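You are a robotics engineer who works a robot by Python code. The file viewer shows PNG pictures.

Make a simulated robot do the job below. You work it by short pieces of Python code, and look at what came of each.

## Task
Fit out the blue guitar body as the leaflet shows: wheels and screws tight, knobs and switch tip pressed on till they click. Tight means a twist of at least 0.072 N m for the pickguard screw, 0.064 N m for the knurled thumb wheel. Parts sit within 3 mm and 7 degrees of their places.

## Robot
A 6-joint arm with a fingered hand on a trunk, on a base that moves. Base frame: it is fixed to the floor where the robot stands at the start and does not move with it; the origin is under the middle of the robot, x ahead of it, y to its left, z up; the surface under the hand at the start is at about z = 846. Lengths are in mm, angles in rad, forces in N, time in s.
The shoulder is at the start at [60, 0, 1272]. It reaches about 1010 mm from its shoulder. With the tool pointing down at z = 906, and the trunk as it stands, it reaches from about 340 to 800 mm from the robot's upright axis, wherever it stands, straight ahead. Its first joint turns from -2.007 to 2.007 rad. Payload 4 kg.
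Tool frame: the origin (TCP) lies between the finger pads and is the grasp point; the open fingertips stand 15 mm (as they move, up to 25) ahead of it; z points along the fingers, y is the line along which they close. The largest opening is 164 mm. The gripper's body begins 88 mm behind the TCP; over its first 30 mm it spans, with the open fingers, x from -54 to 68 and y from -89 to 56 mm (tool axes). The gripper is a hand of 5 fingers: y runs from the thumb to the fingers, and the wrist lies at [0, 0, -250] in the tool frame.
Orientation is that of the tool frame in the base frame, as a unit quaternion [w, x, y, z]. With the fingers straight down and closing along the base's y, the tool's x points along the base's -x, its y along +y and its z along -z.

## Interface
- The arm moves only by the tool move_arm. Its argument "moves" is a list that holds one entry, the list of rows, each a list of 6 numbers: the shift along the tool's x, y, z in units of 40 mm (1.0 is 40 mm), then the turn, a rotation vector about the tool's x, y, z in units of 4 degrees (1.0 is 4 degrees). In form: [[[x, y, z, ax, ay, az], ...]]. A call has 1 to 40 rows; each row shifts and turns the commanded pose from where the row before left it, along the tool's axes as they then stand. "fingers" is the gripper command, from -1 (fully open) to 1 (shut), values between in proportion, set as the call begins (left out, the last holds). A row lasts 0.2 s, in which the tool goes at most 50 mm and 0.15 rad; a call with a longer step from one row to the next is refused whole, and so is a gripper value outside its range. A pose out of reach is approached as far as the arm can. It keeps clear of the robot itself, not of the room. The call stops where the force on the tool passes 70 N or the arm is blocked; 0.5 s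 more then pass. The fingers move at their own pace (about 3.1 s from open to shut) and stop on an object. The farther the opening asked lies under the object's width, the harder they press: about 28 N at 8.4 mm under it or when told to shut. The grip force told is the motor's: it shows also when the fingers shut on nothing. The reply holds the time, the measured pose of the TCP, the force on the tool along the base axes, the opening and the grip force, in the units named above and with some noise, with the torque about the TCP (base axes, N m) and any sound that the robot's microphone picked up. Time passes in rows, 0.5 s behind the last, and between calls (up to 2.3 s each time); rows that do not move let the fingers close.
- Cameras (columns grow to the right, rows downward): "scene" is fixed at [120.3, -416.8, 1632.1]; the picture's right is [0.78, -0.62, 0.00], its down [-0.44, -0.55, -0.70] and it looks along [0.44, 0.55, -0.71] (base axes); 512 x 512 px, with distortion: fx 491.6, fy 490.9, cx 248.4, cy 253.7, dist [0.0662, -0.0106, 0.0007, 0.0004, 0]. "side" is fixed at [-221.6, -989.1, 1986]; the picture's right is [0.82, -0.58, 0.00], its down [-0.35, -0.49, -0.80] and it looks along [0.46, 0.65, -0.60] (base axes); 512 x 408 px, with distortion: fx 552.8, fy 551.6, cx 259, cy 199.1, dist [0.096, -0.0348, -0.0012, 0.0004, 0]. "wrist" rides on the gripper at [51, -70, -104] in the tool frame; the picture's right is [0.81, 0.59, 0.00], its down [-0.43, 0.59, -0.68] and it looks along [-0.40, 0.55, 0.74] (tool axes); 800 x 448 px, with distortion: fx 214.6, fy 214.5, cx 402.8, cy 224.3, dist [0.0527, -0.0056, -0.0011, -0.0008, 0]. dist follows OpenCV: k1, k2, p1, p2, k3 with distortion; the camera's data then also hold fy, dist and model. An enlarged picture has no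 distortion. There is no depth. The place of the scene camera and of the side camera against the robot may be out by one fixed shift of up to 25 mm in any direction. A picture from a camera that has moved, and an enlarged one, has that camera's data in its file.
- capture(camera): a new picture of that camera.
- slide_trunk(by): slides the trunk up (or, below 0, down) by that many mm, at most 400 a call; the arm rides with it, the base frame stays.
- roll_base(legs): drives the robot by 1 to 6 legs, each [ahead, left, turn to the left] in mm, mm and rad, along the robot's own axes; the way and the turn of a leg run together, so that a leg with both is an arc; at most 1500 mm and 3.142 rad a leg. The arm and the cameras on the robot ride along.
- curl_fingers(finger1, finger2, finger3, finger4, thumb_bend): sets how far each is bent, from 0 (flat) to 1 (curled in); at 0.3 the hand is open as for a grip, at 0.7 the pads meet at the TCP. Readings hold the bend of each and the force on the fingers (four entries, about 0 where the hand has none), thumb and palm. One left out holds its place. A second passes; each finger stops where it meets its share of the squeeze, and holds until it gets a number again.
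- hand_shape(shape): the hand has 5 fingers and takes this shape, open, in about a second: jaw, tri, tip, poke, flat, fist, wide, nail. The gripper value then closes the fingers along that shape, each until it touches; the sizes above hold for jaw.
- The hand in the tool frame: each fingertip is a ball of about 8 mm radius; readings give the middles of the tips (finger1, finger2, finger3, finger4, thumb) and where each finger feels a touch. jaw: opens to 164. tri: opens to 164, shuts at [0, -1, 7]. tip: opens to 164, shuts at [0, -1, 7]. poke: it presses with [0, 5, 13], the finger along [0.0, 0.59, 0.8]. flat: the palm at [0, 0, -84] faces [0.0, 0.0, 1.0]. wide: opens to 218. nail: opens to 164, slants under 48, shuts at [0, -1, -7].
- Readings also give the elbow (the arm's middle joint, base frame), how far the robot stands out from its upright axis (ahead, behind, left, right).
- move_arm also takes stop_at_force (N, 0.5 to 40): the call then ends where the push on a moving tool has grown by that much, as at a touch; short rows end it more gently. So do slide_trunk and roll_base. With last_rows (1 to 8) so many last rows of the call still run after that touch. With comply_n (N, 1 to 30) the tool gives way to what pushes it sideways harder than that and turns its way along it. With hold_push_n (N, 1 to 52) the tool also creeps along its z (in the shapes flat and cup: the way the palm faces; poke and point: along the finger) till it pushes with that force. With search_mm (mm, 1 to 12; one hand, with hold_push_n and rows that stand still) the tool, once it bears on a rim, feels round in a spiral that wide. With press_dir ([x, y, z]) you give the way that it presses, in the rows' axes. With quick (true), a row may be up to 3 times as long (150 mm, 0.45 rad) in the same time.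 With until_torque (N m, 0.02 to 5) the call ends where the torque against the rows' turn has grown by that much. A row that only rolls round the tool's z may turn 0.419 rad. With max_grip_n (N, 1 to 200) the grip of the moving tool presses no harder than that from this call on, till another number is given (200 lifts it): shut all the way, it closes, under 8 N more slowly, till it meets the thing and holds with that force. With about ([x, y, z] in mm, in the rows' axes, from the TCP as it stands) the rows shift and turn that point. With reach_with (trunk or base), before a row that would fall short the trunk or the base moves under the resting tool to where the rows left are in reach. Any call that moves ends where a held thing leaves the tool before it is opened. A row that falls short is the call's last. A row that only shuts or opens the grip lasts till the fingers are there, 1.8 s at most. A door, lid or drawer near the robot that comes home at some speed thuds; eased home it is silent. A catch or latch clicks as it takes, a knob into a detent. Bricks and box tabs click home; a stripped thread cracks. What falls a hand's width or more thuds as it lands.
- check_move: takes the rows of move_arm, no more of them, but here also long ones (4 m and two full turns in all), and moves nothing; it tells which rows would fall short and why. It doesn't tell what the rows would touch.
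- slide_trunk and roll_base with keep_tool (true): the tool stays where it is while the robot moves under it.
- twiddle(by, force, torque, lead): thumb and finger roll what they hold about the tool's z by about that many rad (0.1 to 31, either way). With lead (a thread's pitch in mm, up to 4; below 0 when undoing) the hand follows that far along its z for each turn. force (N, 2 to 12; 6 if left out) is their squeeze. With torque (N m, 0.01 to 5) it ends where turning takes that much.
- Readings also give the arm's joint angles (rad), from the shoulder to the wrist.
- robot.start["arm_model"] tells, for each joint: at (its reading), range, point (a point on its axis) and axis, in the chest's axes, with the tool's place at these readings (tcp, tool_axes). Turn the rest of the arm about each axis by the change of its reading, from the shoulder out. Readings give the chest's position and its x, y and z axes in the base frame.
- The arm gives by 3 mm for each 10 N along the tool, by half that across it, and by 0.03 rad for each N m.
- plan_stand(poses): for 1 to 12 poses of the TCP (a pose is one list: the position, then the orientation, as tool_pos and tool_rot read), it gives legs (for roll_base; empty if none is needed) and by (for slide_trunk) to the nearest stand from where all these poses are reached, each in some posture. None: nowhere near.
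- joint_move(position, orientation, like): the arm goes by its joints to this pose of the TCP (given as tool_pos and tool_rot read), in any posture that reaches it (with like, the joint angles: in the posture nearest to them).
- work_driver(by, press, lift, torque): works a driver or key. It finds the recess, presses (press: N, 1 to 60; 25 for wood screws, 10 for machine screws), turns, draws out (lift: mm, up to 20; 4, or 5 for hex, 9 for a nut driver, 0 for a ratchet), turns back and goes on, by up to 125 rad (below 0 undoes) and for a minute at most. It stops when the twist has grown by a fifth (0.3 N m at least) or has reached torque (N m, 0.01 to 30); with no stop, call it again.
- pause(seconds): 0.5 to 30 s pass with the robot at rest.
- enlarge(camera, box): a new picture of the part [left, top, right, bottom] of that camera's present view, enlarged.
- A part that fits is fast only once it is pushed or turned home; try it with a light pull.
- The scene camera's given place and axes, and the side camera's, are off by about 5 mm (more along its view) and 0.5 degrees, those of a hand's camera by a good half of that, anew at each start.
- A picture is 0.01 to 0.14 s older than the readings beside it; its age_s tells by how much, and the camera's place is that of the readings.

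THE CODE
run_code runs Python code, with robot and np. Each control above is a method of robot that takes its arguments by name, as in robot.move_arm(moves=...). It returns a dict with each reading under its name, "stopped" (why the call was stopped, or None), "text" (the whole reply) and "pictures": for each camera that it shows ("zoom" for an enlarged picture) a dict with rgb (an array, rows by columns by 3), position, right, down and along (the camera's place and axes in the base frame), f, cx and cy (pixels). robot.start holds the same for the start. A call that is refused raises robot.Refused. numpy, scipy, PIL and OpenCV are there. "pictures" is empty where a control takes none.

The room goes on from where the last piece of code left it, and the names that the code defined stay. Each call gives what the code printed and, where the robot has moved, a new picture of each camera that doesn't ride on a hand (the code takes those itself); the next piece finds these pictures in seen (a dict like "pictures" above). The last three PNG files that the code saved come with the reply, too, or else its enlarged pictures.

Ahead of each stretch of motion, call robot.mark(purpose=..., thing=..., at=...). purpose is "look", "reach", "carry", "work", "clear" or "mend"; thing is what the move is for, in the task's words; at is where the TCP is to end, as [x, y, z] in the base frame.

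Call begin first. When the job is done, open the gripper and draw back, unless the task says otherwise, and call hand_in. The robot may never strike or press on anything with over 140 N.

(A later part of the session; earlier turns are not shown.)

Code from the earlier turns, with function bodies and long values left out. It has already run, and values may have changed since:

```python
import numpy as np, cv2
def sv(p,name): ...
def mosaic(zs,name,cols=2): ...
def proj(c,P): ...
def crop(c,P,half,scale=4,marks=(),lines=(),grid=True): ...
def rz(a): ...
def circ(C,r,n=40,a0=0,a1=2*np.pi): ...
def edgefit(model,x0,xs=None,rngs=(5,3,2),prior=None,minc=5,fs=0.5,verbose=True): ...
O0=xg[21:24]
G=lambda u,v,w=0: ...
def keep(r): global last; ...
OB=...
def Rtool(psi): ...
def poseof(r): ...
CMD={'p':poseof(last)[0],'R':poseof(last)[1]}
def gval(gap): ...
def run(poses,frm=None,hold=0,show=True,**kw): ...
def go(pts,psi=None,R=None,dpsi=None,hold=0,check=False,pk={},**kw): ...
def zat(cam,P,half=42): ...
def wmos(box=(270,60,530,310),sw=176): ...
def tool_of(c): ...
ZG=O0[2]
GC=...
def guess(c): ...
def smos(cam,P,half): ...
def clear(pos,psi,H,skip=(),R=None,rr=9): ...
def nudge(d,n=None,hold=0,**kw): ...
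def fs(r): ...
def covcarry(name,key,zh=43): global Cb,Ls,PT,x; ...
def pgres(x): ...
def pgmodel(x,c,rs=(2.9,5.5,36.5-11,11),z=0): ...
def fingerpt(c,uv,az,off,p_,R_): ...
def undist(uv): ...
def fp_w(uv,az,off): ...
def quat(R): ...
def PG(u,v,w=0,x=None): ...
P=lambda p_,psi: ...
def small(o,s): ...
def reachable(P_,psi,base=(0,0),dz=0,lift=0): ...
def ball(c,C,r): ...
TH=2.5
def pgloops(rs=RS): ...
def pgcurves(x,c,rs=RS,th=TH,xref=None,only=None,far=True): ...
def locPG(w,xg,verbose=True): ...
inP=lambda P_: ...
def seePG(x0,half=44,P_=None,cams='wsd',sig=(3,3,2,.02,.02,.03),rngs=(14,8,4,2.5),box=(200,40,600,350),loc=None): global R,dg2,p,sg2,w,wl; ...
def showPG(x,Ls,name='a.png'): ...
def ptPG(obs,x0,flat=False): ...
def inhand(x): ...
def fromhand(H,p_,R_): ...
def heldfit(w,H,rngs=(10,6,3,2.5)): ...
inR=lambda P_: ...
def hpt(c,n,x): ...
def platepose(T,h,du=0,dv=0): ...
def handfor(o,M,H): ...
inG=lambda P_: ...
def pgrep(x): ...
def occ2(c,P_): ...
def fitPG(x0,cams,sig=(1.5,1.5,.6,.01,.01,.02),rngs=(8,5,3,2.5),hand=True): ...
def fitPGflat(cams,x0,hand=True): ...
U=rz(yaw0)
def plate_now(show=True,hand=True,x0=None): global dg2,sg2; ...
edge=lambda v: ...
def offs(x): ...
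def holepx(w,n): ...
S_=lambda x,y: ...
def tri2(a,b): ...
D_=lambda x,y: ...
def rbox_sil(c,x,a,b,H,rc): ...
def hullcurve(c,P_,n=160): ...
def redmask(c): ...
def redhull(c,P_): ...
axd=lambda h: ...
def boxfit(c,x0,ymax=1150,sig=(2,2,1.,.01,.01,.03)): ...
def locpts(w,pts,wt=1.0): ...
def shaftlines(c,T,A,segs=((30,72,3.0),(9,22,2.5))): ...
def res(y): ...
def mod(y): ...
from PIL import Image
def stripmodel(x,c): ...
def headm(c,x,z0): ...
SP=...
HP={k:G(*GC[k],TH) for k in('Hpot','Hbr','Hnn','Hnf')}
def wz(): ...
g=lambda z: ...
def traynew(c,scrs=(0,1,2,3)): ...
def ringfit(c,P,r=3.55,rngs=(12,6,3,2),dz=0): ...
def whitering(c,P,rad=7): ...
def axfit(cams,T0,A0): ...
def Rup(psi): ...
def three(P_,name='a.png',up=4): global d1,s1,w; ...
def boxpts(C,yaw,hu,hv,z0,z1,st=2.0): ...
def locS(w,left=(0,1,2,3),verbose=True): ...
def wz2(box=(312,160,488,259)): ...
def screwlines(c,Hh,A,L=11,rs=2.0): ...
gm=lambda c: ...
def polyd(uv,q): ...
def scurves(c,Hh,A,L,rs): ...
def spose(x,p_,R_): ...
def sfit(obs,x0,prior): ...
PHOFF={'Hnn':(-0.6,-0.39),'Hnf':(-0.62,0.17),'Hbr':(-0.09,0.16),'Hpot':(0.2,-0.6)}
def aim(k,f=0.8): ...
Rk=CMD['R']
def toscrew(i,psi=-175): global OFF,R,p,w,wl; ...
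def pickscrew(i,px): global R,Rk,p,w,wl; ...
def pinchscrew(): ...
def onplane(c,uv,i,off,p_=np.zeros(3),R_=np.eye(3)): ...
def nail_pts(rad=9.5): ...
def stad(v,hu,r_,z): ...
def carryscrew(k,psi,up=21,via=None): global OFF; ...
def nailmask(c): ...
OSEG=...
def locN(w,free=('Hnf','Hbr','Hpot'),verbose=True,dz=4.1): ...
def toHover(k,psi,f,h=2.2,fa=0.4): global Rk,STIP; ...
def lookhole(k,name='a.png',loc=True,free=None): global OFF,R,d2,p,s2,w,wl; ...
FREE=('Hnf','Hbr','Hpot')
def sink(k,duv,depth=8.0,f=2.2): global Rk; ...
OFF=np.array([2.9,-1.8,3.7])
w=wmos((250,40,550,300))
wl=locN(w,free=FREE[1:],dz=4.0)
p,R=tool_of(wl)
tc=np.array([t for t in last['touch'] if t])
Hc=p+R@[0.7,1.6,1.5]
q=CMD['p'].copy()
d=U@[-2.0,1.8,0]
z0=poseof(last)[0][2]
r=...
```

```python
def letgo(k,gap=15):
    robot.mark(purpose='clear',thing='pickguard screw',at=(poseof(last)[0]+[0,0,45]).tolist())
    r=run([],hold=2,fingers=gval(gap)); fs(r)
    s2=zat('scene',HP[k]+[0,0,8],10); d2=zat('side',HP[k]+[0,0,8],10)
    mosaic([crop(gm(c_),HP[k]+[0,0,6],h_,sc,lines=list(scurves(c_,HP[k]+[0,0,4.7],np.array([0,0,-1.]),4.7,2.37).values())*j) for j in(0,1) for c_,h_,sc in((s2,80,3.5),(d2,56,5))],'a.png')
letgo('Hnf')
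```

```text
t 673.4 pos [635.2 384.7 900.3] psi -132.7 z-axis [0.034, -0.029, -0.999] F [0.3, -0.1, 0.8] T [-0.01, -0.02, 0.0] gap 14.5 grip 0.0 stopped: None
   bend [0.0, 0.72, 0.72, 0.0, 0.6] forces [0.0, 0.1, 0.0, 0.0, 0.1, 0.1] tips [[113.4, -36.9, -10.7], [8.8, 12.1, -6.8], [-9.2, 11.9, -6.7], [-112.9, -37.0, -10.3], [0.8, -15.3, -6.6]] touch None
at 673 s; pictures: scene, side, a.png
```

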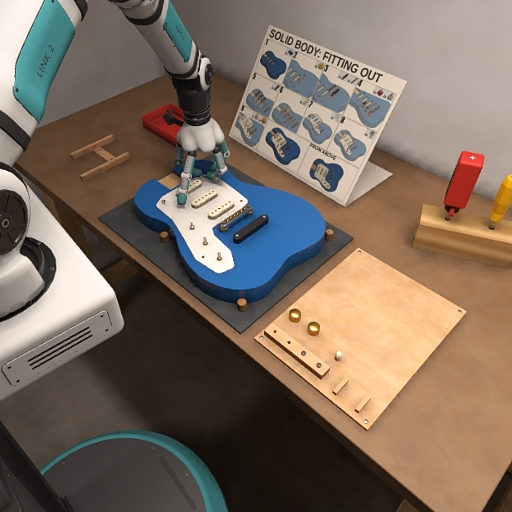

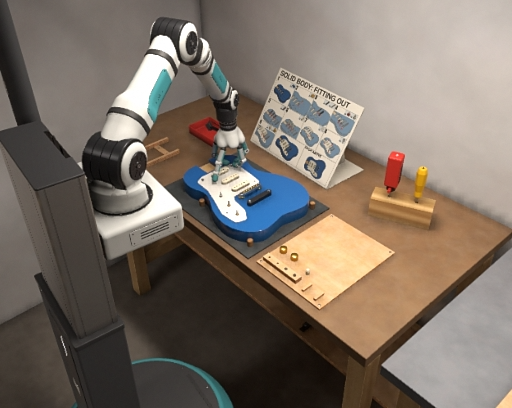

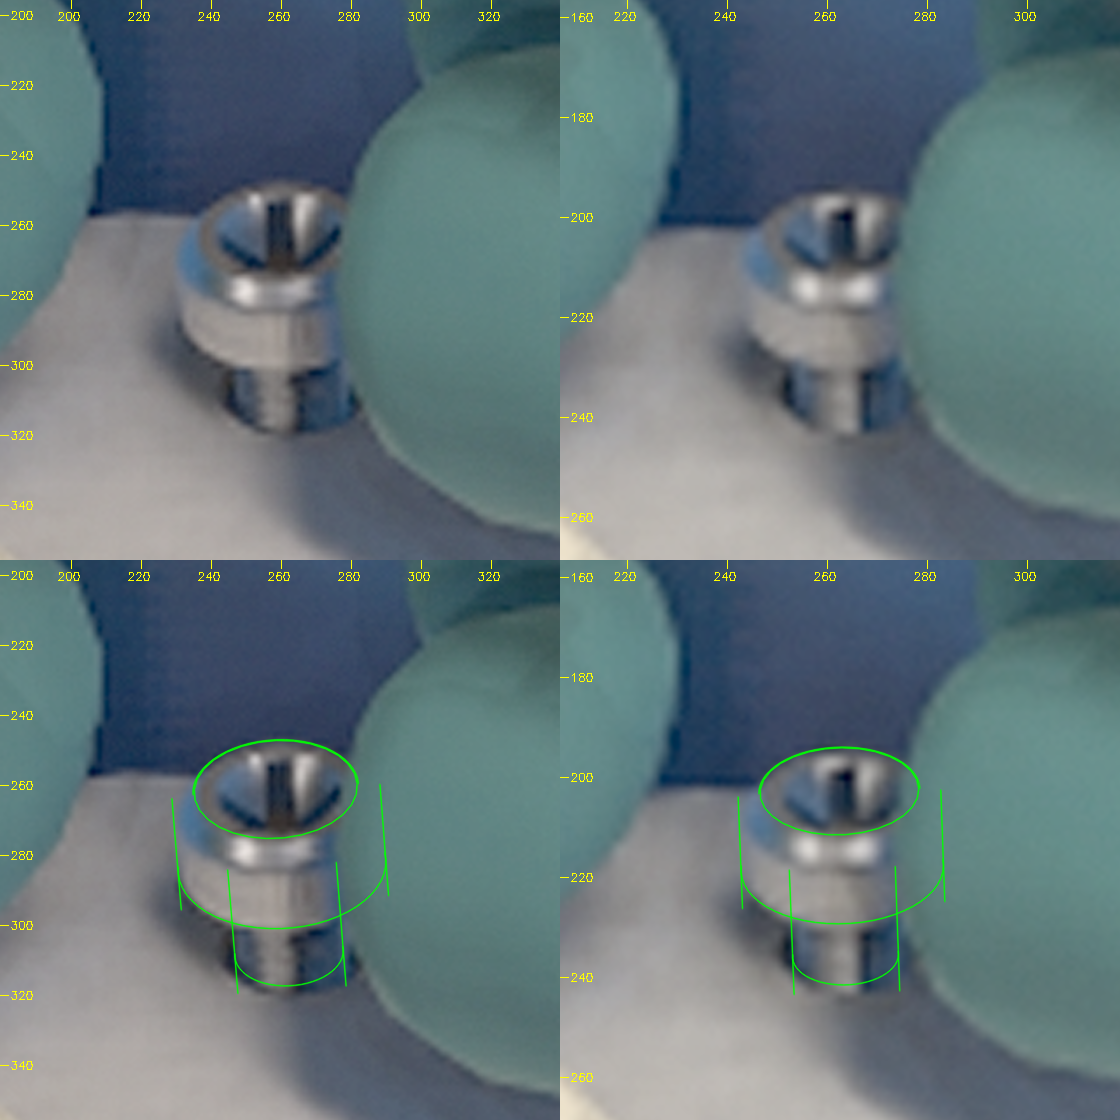

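```python
OB['sHnf']=boxpts(HP['Hnf'],0,4,4,0,ZG+11.8)
OFFS=np.array([2.0,-3.2,4.6])
def toscrew(i,psi=-175,bias=(-1.2,0,-1.0)):
    global w,wl,p,R,OFF
    OFF=OFFS.copy(); CMD['p']=poseof(last)[0]+OFF; q=CMD['p'].copy()
    tgt=np.r_[SP[i][:2],873]-Rtool(psi)@[-0.3,0.3,0]+bias
    robot.mark(purpose='reach',thing='pickguard screw',at=(np.r_[tgt[:2],865]-OFF).tolist())
    d=(tgt-q)[:2]; d/=np.linalg.norm(d)
    r=go([[q[0],q[1],948],[*(tgt[:2]-d*25),948],tgt],psi,hold=1,pk=dict(v=40,acc=8,blend=36,turn=(0.1,0.8))); fs(r)
    w=wz2((300,150,520,273)); c=guess(w); print(tool_of(c)[0],proj(c,SP[i]))
    Image.fromarray(crop(gm(c),SP[i],(170,120),3.5,marks=SP,lines=traynew(c)+[circ(SP[i],3.55,30)])).save('a.png')
toscrew(2)
s_=smos('scene',G(-30,20,10),62); sv(s_,'b.png')
```

```text
t 678.5 pos [ 495.8 -108.3  869. ] psi -174.6 z-axis [-0.002, -0.006, -1.0] F [0.7, 0.0, 0.5] T [0.02, 0.04, -0.01] gap 14.6 grip 0.2 stopped: None
   bend [0.0, 0.72, 0.72, 0.0, 0.6] forces [0.0, 0.0, 0.1, 0.0, 0.1, 0.0] tips [[113.4, -36.9, -10.7], [8.8, 12.1, -6.8], [-9.2, 11.9, -6.7], [-112.9, -37.0, -10.3], [0.8, -15.3, -6.6]] touch None
[ 498.1  -111.42  873.56] [340.91 217.55]
at 679 s; pictures: scene, side, a.png, b.png
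```

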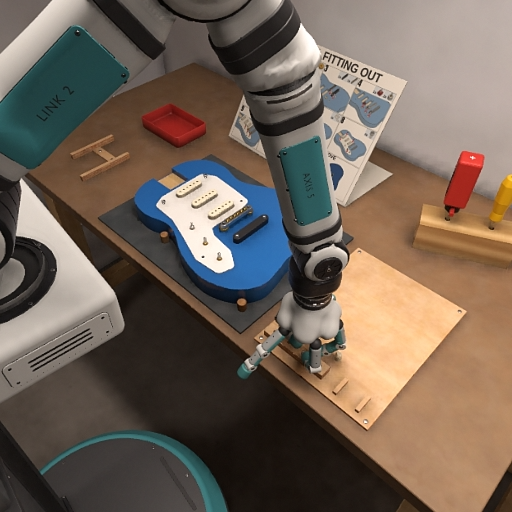

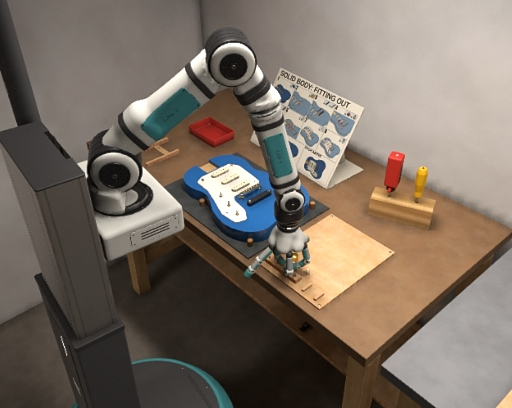

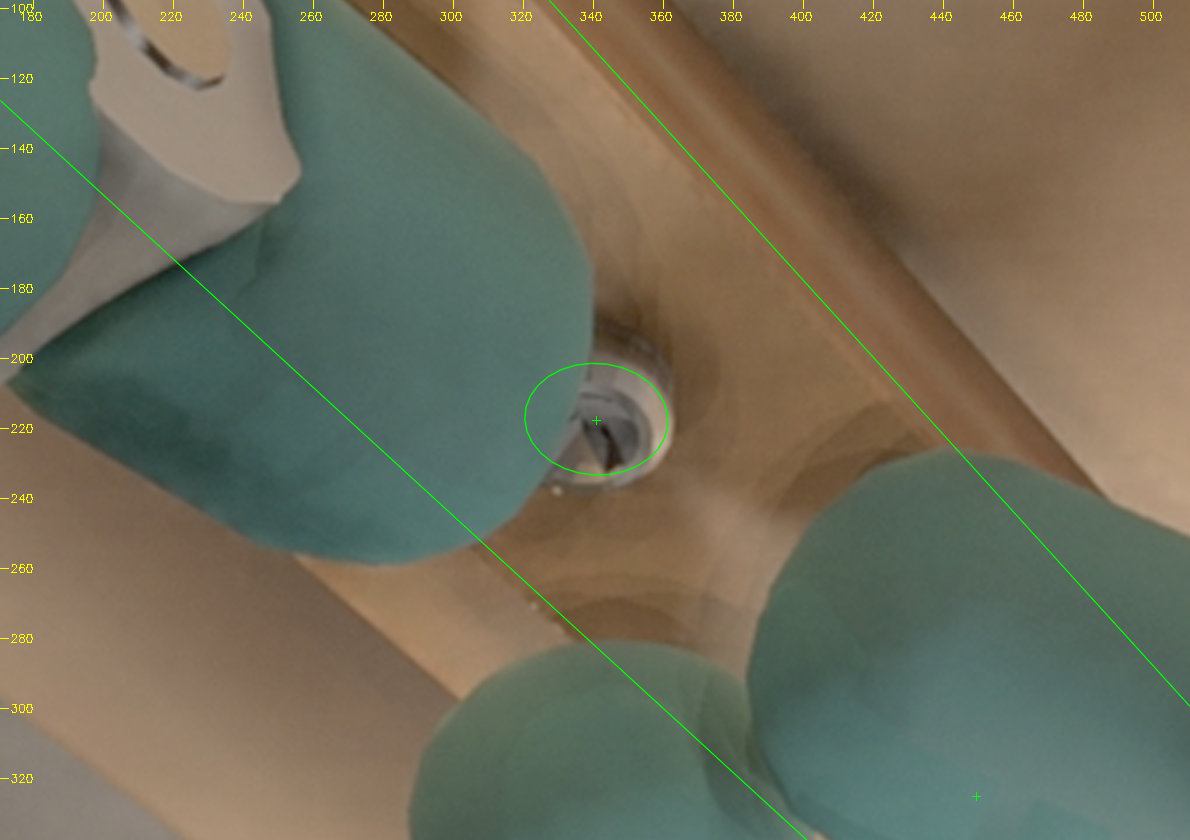

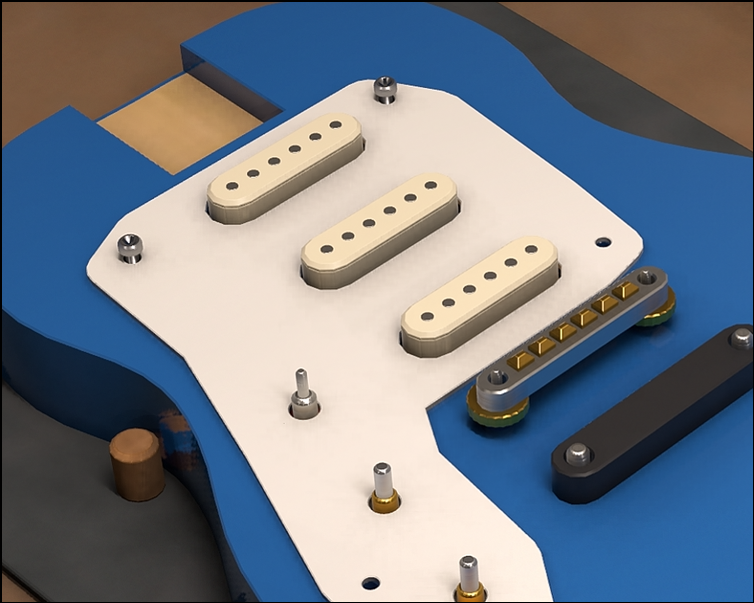

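```python
def remeasure(keys):
    for k in keys:
        c=zat('scene',HP[k],12); x=edgefit(lambda x:[(c,circ(G(GC[k][0]+x[0],GC[k][1]+x[1],TH),x[2],50))],[*PHOFF[k],2.96],rngs=(6,4,2.5),verbose=False); print(k,PHOFF[k],'->',x); PHOFF[k]=tuple(x[:2])
remeasure(['Hbr','Hpot'])
# outline shift
y=edgefit(lambda x:[(s_,(l-O0)@rz(x[2]).T+O0+[x[0],x[1],0]) for l in OSEG],np.zeros(3),xs=[1,1,.01],rngs=(4,2.5,2)); print('outline shift',y.tolist())
OSEG=[(l-O0)@rz(y[2]).T+O0+[y[0],y[1],0] for l in OSEG]
r=pickscrew(2,(340,220.5))
if r['stopped'] and 'force' in r['stopped']:
    c=guess(w); pt,Rt=tool_of(c); print(proj(c,pt+Rt@[-0.3,0.3,-3.6]))
```

```text
Hbr (-0.09, 0.16) -> [ 0.1  -0.4   2.97]
Hpot (0.2, -0.6) -> [ 0.05 -0.57  2.97]
edgefit n 272 med|r| 0.50 inl 0.76
outline shift [0.5086177604826326, 0.14051412295186877, -0.0035382988358581384]
offset [-1.17  0.37 -4.66]
t 680.6 pos [ 494.7 -108.5  860. ] psi -174.6 z-axis [-0.002, -0.006, -1.0] F [-0.3, 0.3, 1.0] T [-0.01, -0.01, 0.0] gap 15.1 grip 0.2 stopped: stopped in row 8: the force on the tool changed by as much as was asked; the commanded pose now lies on the row's line, as far along as the tool got
   bend [0.0, 0.72, 0.72, 0.0, 0.6] forces [0.1, 0.0, 0.0, 0.0, 0.6, 0.1] tips [[113.4, -36.9, -10.7], [9.2, 11.9, -8.9], [-9.7, 12.5, -8.5], [-112.9, -37.0, -10.3], [0.8, -15.3, -6.6]] touch [None, None, None, None, [-0.1, -15.5, 0.4]]
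[376.4  266.56]
at 681 s; pictures: scene, side, a.png
```

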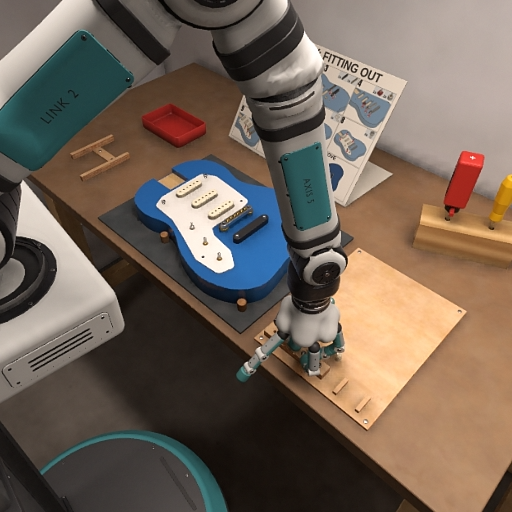

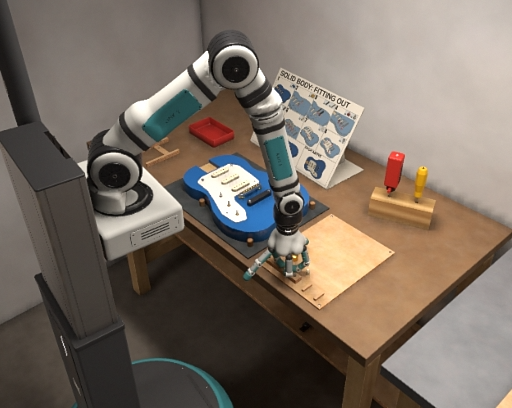

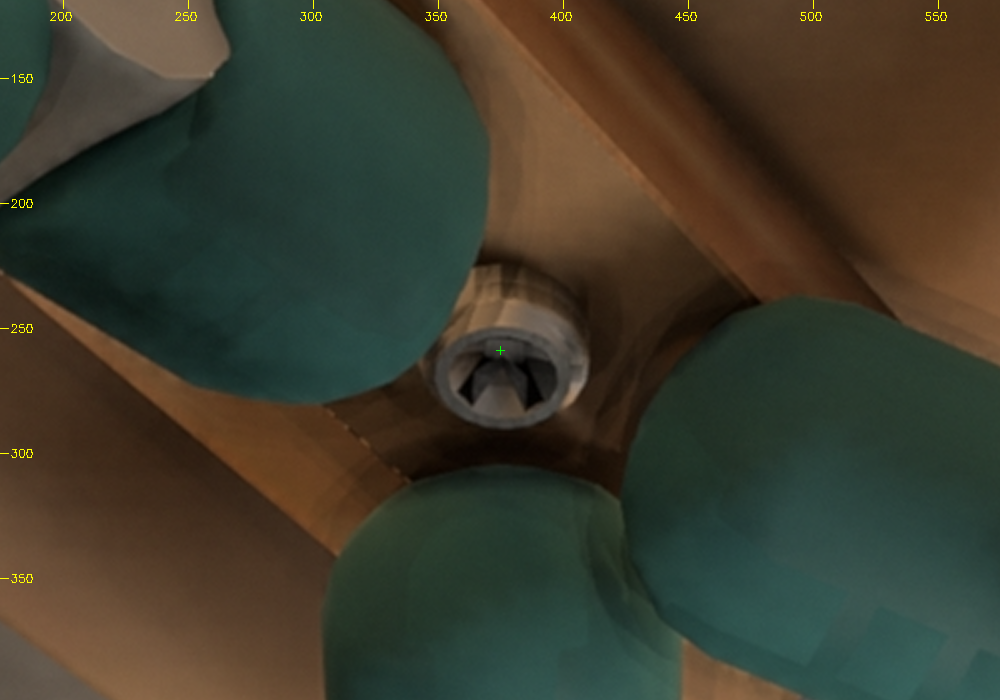

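```python
def pinchlift(k):
    r=run([],hold=4,fingers=1,max_grip_n=5,hold_push_n=3); fs(r); CMD['R']=Rk; CMD['p']=poseof(r)[0]+OFF
    robot.mark(purpose='carry',thing='pickguard screw',at=(HP[k]+[0,0,6]-OFF).tolist())
    r=nudge([0,0,6],n=2); fs(r)
    if min(r['finger forces'][i] for i in(1,2,4))>0.5 and r['finger_gap']>1.5:
        r=keep(robot.curl_fingers(finger1=0,finger4=0)); fs(r); return True
    return False
ok=pinchlift('Hpot'); print(ok)
```

```text
t 682.4 pos [ 494.8 -107.8  860.7] psi -174.6 z-axis [0.0, -0.006, -1.0] F [1.4, 1.1, 2.3] T [0.03, -0.01, -0.03] gap 4.5 grip 4.5 stopped: None
   bend [0.19, 0.74, 0.74, 0.21, 0.94] forces [0.1, 4.1, 4.1, 0.1, 4.2, 0.0] tips [[97.6, -31.2, 1.1], [8.2, 8.2, -8.3], [-6.6, 6.7, -7.6], [-95.9, -31.6, 1.1], [0.1, -8.9, -8.0]] touch [None, [2.6, 5.6, -4.0], [-2.0, 5.6, -4.1], None, [0.3, -3.4, -1.3]]
t 683.2 pos [ 494.4 -107.2  866. ] psi -174.6 z-axis [0.0, -0.006, -1.0] F [-0.4, -0.8, 0.0] T [0.01, 0.03, -0.01] gap 3.8 grip 4.9 stopped: None
   bend [0.24, 0.74, 0.74, 0.23, 0.93] forces [0.0, 0.0, 3.4, 0.1, 2.8, 0.0] tips [[93.1, -29.8, 3.0], [8.2, 8.2, -8.3], [-6.6, 6.7, -7.6], [-94.0, -30.5, 2.5], [0.1, -8.9, -8.0]] touch [None, None, [-2.1, 4.7, -3.0], None, [0.8, -4.1, -1.1]]
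False
at 683 s; pictures: scene, side
```

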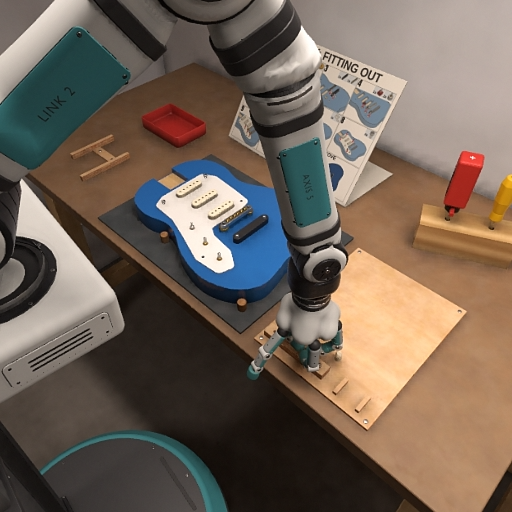

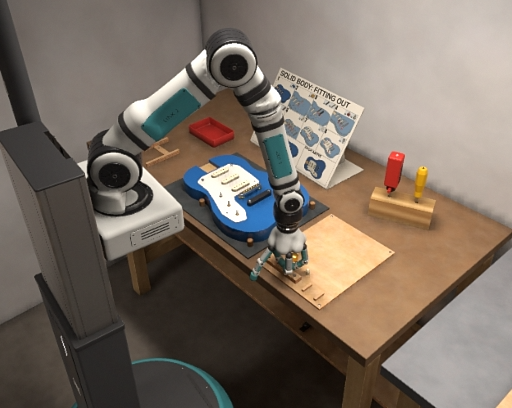

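```python
r=run([],hold=2,fingers=1,max_grip_n=6.5); fs(r)
w=wz2(); d2=zat('side',SP[2]+[0,0,8],16); s2=zat('scene',SP[2]+[0,0,8],16); mosaic([gm(w),gm(s2)],'a.png')
```

```text
t 683.9 pos [ 494.4 -107.2  865.9] psi -174.6 z-axis [0.0, -0.006, -1.0] F [-0.3, 0.4, -0.6] T [-0.01, -0.01, -0.01] gap 4.0 grip 5.4 stopped: None
   bend [0.26, 0.74, 0.74, 0.26, 0.93] forces [0.0, 3.5, 3.7, 0.1, 3.7, 0.0] tips [[90.0, -29.5, 4.3], [8.2, 8.2, -8.3], [-6.6, 6.7, -7.6], [-90.5, -28.6, 4.6], [0.1, -8.9, -8.0]] touch [None, [2.2, 5.5, -3.2], [-1.2, 5.3, -3.4], None, [1.3, -3.5, -0.8]]
at 684 s; pictures: scene, side, a.png
```

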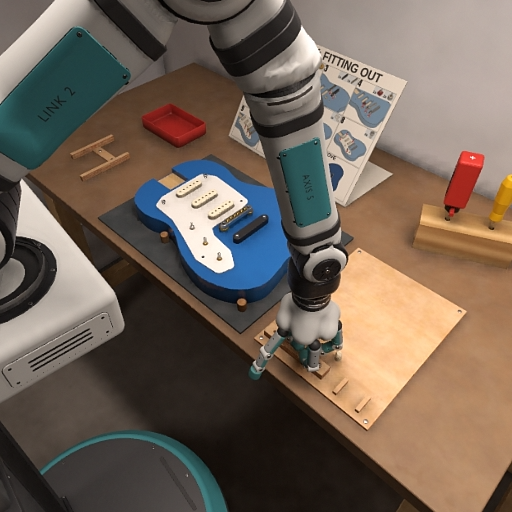

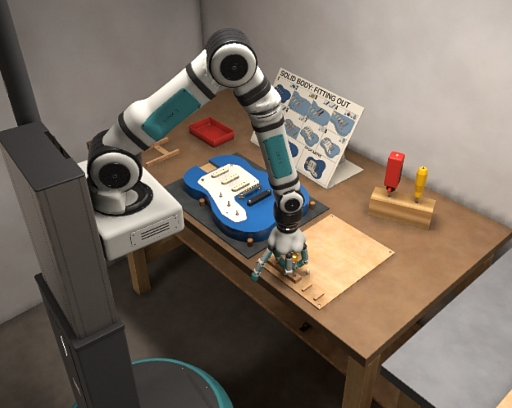

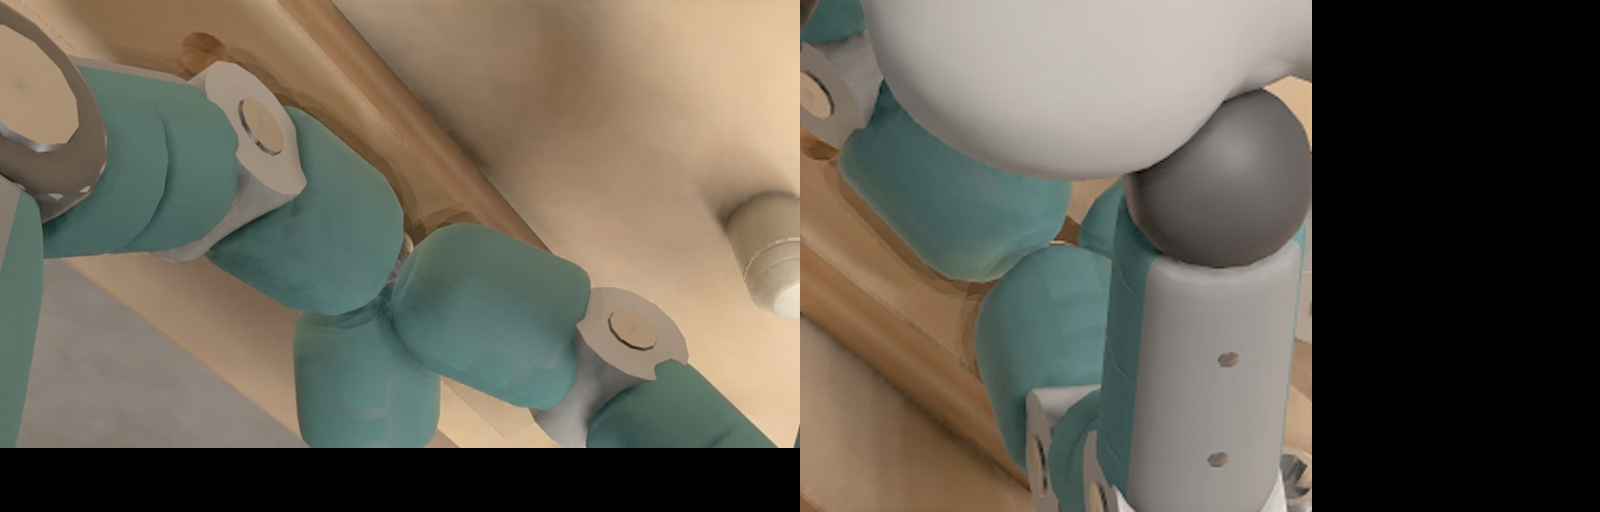

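```python
r=keep(robot.curl_fingers(finger1=0,finger4=0)); fs(r)
if min(r['finger forces'][i] for i in(1,2,4))>0.8:
    r=nudge([0,0,18],n=5,hold=1); fs(r)
    w=wz2(); sv(gm(w),'a.png')
```

```text
bend [0.19, 0.74, 0.74, 0.21, 0.93] forces [0.1, 3.6, 3.7, 0.0, 3.6, 0.0] tips [[98.0, -32.0, 1.2], [8.2, 8.2, -8.3], [-6.6, 6.7, -7.6], [-95.7, -30.3, 1.0], [0.1, -8.9, -8.0]] touch [None, [2.5, 6.0, -2.2], [-1.6, 5.0, -3.3], None, [1.1, -3.7, -1.3]]
t 686.3 pos [ 494.9 -107.7  885.1] psi -174.6 z-axis [0.0, -0.006, -1.0] F [-0.2, 0.2, -0.1] T [-0.01, -0.03, 0.01] gap 87.2 grip 5.8 stopped: None
   bend [0.18, 0.74, 0.74, 0.2, 0.93] forces [0.1, 3.6, 3.6, 0.0, 3.6, 0.0] tips [[99.1, -32.7, -0.1], [8.2, 8.2, -8.3], [-6.6, 6.7, -7.6], [-97.8, -31.3, 0.6], [0.1, -8.9, -8.0]] touch [None, [2.0, 5.1, -2.4], [-1.5, 5.1, -3.2], None, [1.0, -3.8, -0.4]]
at 686 s; pictures: scene, side, a.png
```

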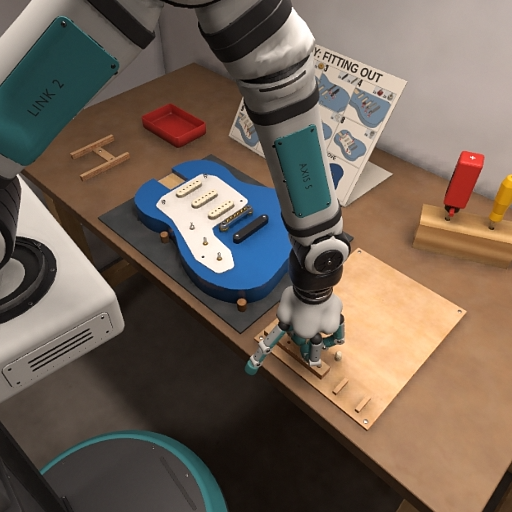

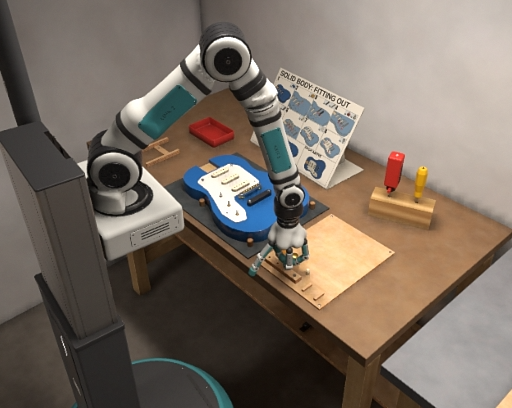

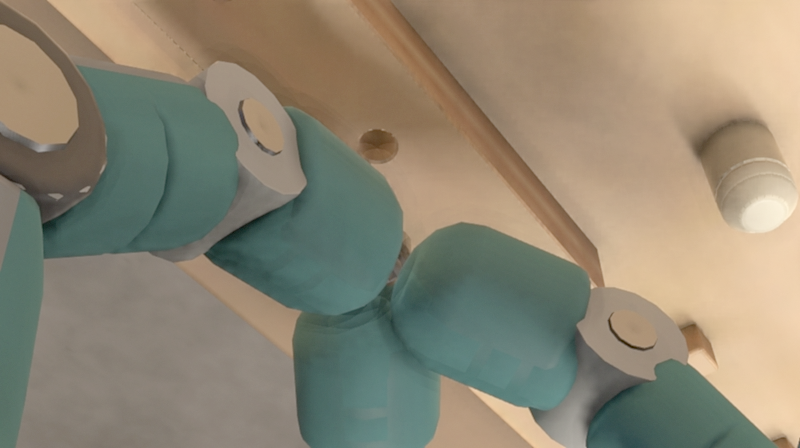

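```python
print(clear(HP['Hpot']+[0,0,22],-122,nail_pts(10),skip=['plate','body']))
xS=np.array([0.5,1.0,0.8,0,0,9.8,2.4]); FREE=('Hbr','Hpot')
def carryscrew(k,psi,up=22):
    global OFF
    P_=HP[k]; q=poseof(last)[0]+OFF; CMD['p']=q; tgt=P_+[0,0,up]; d=(tgt-q)[:2]; d=d/np.linalg.norm(d)
    robot.mark(purpose='carry',thing='pickguard screw',at=(P_+[0,0,6]-OFF).tolist())
    r=go([[q[0],q[1]+5,950],[*(tgt[:2]-d*15),950],tgt],psi,hold=2,pk=dict(v=32,acc=5,blend=45,turn=(0.15,0.85))); fs(r)
    o=OFF.copy(); OFF=np.array([2.4,-2.4,4.1]); CMD['p']=CMD['p']+OFF-o
carryscrew('Hpot',-122)
def lookhole(k,name='a.png',loc=True,free=None,up=6,z=1):
    global w,wl,p,R,s2,d2,OFF
    P_=HP[k]
    if loc: w=wmos((250,40,550,300)); wl=locN(w,free=free or FREE); p,R=tool_of(wl); OFF=p-poseof(last)[0]; Image.fromarray(crop(gm(wl),P_+R@[0,10,0],(450,350),1.3,lines=wl['V'])).save('b.png')
    else: p,R=poseof(last); p=p+OFF
    s2=zat('scene',P_+[0,0,8],10); d2=zat('side',P_+[0,0,8],10); H_,A_=spose(xS,p,R); print('tip rel plate hole',inG(H_+A_*xS[5])-inG(aim(k,1)),'head',inG(H_)-inG(aim(k,1)))
    ring=[circ(aim(k,1),2.96,30)]
    mosaic([crop(gm(c_),P_+[0,0,up],h_*z,sc/z,lines=(ring+list(scurves(c_,H_,A_,xS[5],xS[6]).values()))*j) for j in(0,1) for c_,h_,sc in((s2,80,4),(d2,52,6))],name)
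lookhole('Hpot',up=12,z=1.25)
```

```text
[(10.9, 'pot2G'), (4.0, 'switchG')]
t 690.8 pos [478.9 174.9 910.9] psi -121.7 z-axis [-0.001, -0.007, -1.0] F [0.3, -0.2, -0.2] T [0.02, -0.03, 0.0] gap 87.2 grip 5.6 stopped: None
   bend [0.18, 0.74, 0.74, 0.2, 0.93] forces [0.0, 3.6, 3.6, 0.0, 3.5, 0.0] tips [[99.1, -32.7, -0.1], [8.2, 8.2, -8.3], [-6.6, 6.7, -7.6], [-97.8, -31.3, 0.6], [0.1, -8.9, -8.0]] touch [None, [1.7, 4.8, -3.2], [-2.2, 4.7, -2.6], None, [1.1, -3.8, -0.6]]
edgefit n 112 med|r| 1.18 inl 0.44
located [480.31 171.4  914.9 ] psi -121.03 [-0.0018, -0.0067] minus reading [ 1.41 -3.5   4.  ] minus cmd [-0.5   0.35 -2.87]
tip rel plate hole [1.06 1.44 8.03] head [ 1.09  1.5  17.83]
at 691 s; pictures: scene, side, b.png, a.png
```

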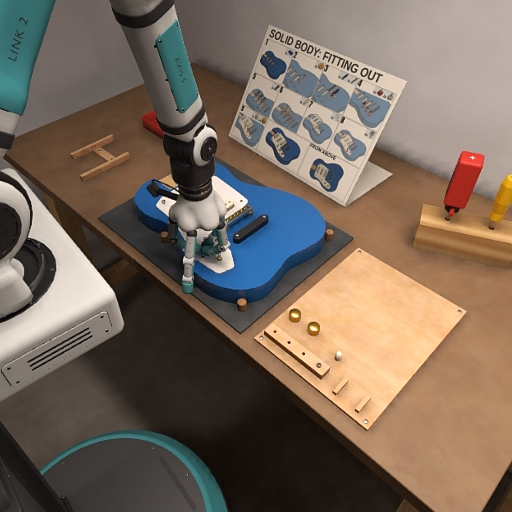

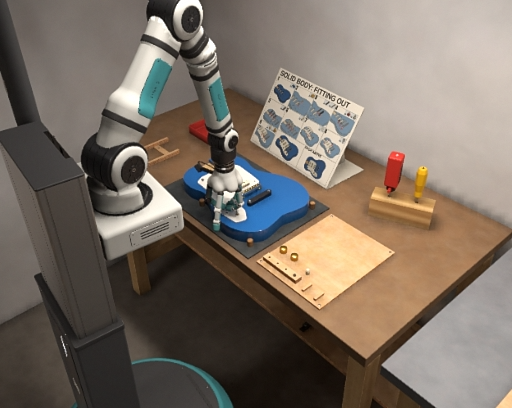

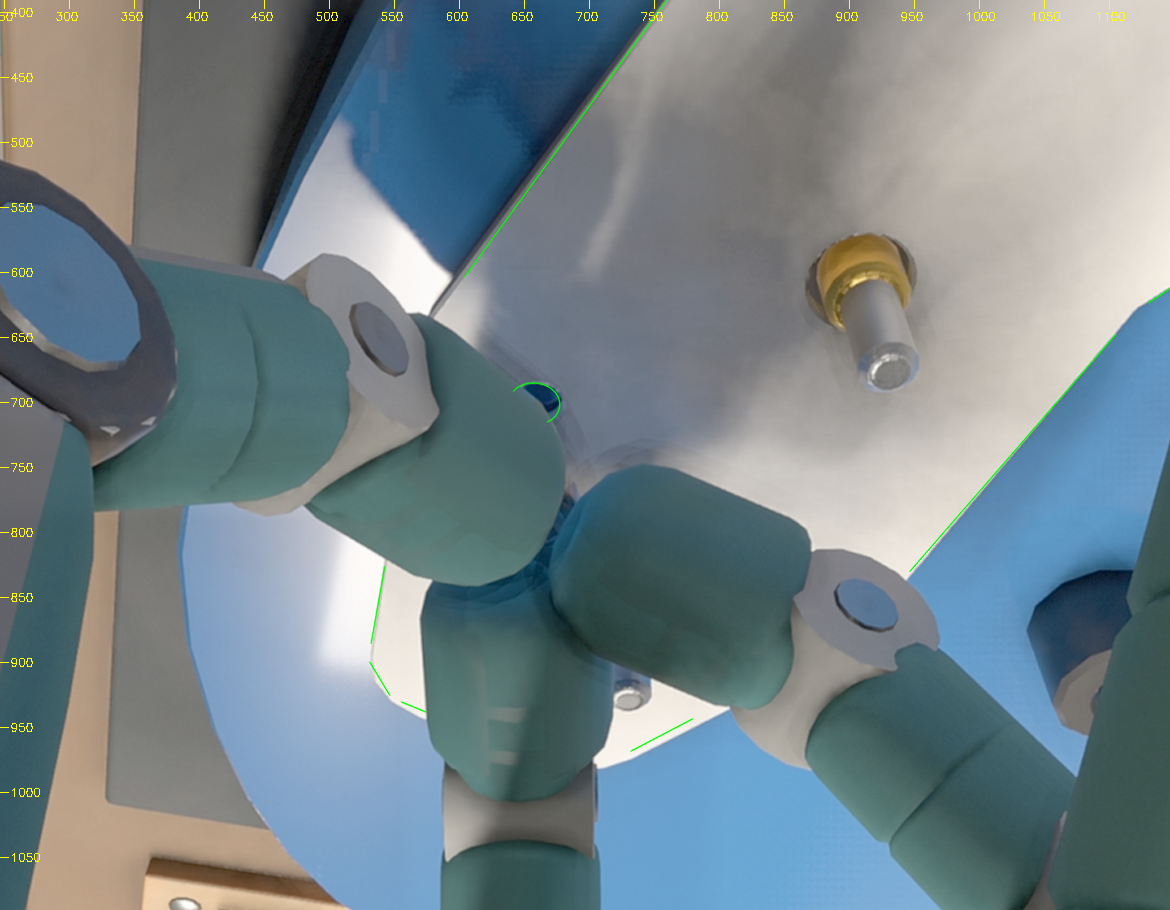

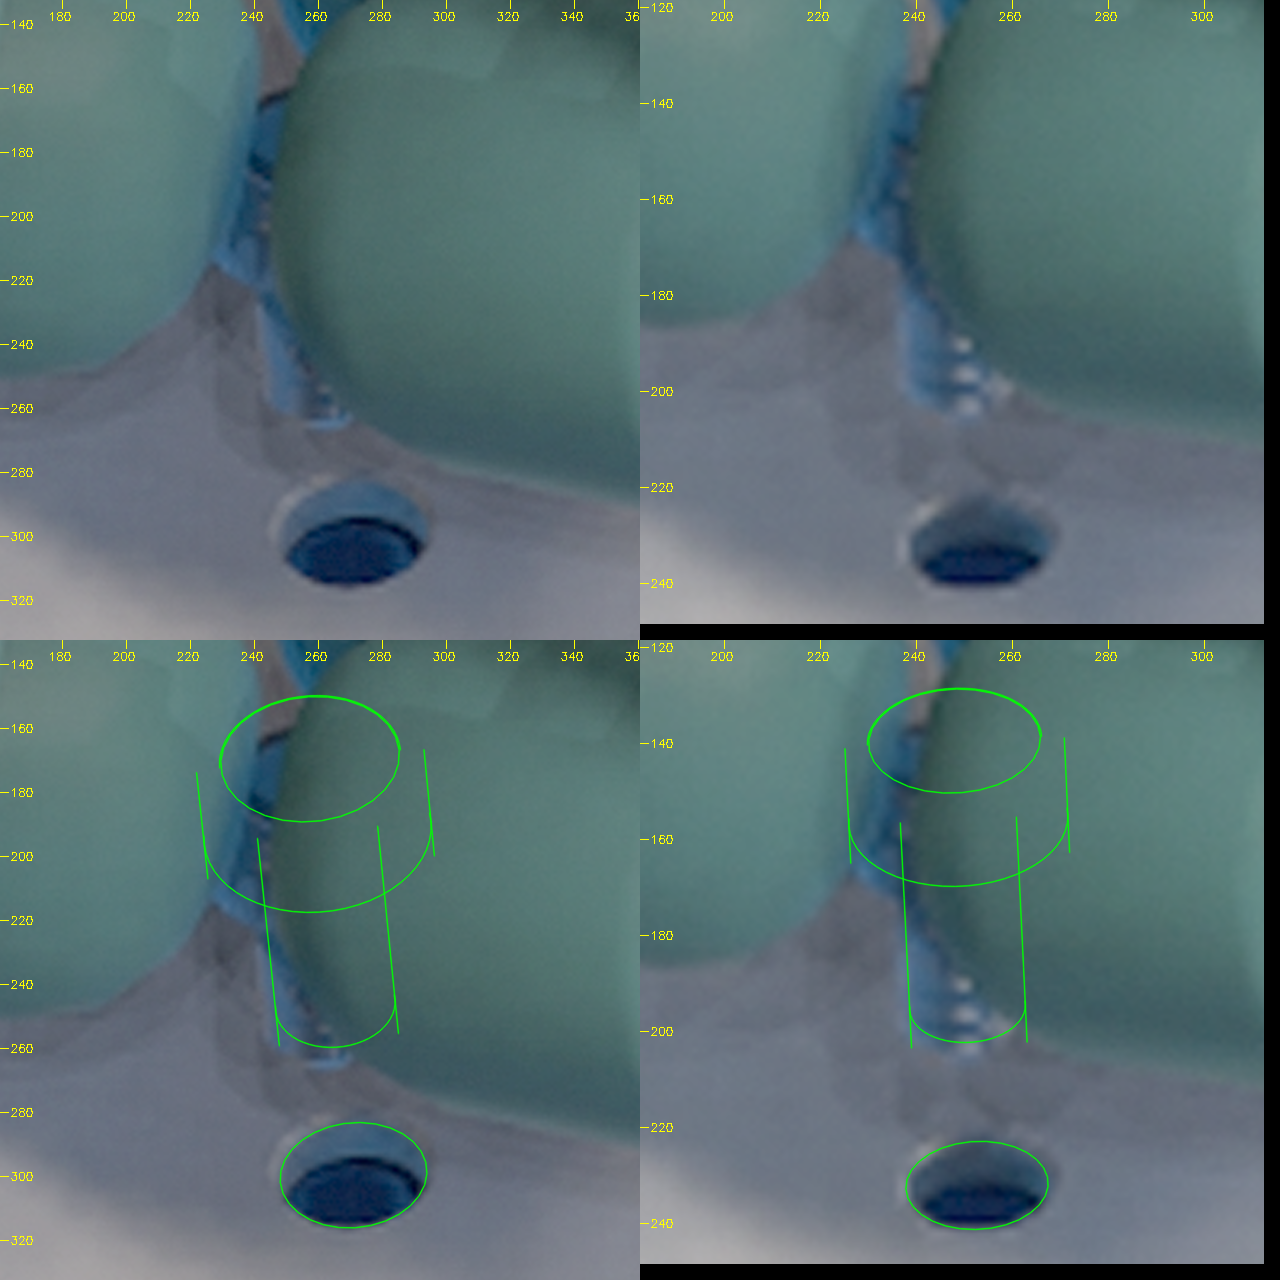

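```python
o2=[('sl',(241,226)),('sl',(243,243)),('sl',(245,255)),('tb',(250,263)),('tb',(262,267.5)),('tb',(270,265.5)),('hb',(228,214)),('hb',(240,222)),('ht',(243,163)),('ht',(251,160))]
o2d=[('sl',(236,180)),('sl',(237.5,196)),('tb',(243,204)),('tb',(251,206)),('tb',(259,201)),('hb',(228,168)),('hb',(235,173)),('ht',(239,137))]
xS=sfit([(s2,p,R,o2,1),(d2,p,R,o2d,0.5)],xS,lambda x:[(x[0]-0.5)/0.5,(x[1]-0.8)/0.5,(x[2]-1.3)/0.6,x[3]/0.06,(x[5]-9.8)/0.2,(x[6]-2.4)/0.05])
Hh,A=spose(xS,p,R); print('tip',inG(Hh+A*xS[5])-inG(aim('Hpot',1)))
ps=toHover('Hpot',-136,0.0,h=2.5,fa=0.6)
r=run(ps,hold=2,stop_at_force=3); fs(r)
lookhole('Hpot')
```

```text
fit [ 0.    0.88  1.83  0.03 -0.03  9.7   2.4 ] sd [0.37 0.09 0.36 0.02 0.01 0.18 0.05] res [ 1.3  0.4 -0.9  0.5 -0.6  0.1 -0.2  0.9  0.7  0.6  0.3 -0.4  1.   0.5  0.8  0.   0.1  0.5 -1.   0.2  0.9  0.4 -0.5  0.1]
tip [0.58 1.48 7.1 ]
clear [(6.9, 'pot2G'), (0.4, 'switchG')] spare low [np.float64(3.4000290815641527), np.float64(4.015089817644881)]
t 692.6 pos [476.8 171.6 905.7] psi -135.7 z-axis [-0.004, -0.006, -1.0] F [0.7, -0.1, 0.8] T [-0.02, 0.03, -0.02] gap 87.2 grip 5.3 stopped: None
   bend [0.18, 0.74, 0.74, 0.2, 0.93] forces [0.0, 3.5, 3.5, 0.0, 3.6, 0.0] tips [[99.1, -32.7, -0.1], [8.2, 8.2, -8.3], [-6.6, 6.7, -7.6], [-97.8, -31.3, 0.6], [0.1, -8.9, -8.0]] touch [None, [1.5, 5.0, -3.8], [-1.7, 4.4, -3.1], None, [1.3, -4.2, -0.9]]
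edgefit n 93 med|r| 1.44 inl 0.37
located [480.19 170.25 909.8 ] psi -135.13 [-0.0047, -0.0048] minus reading [ 3.39 -1.35  4.1 ] minus cmd [-0.03  0.23 -3.37]
tip rel plate hole [0.23 0.23 2.  ] head [ 0.27 -0.1  11.69]
at 693 s; pictures: scene, side, b.png, a.png
```

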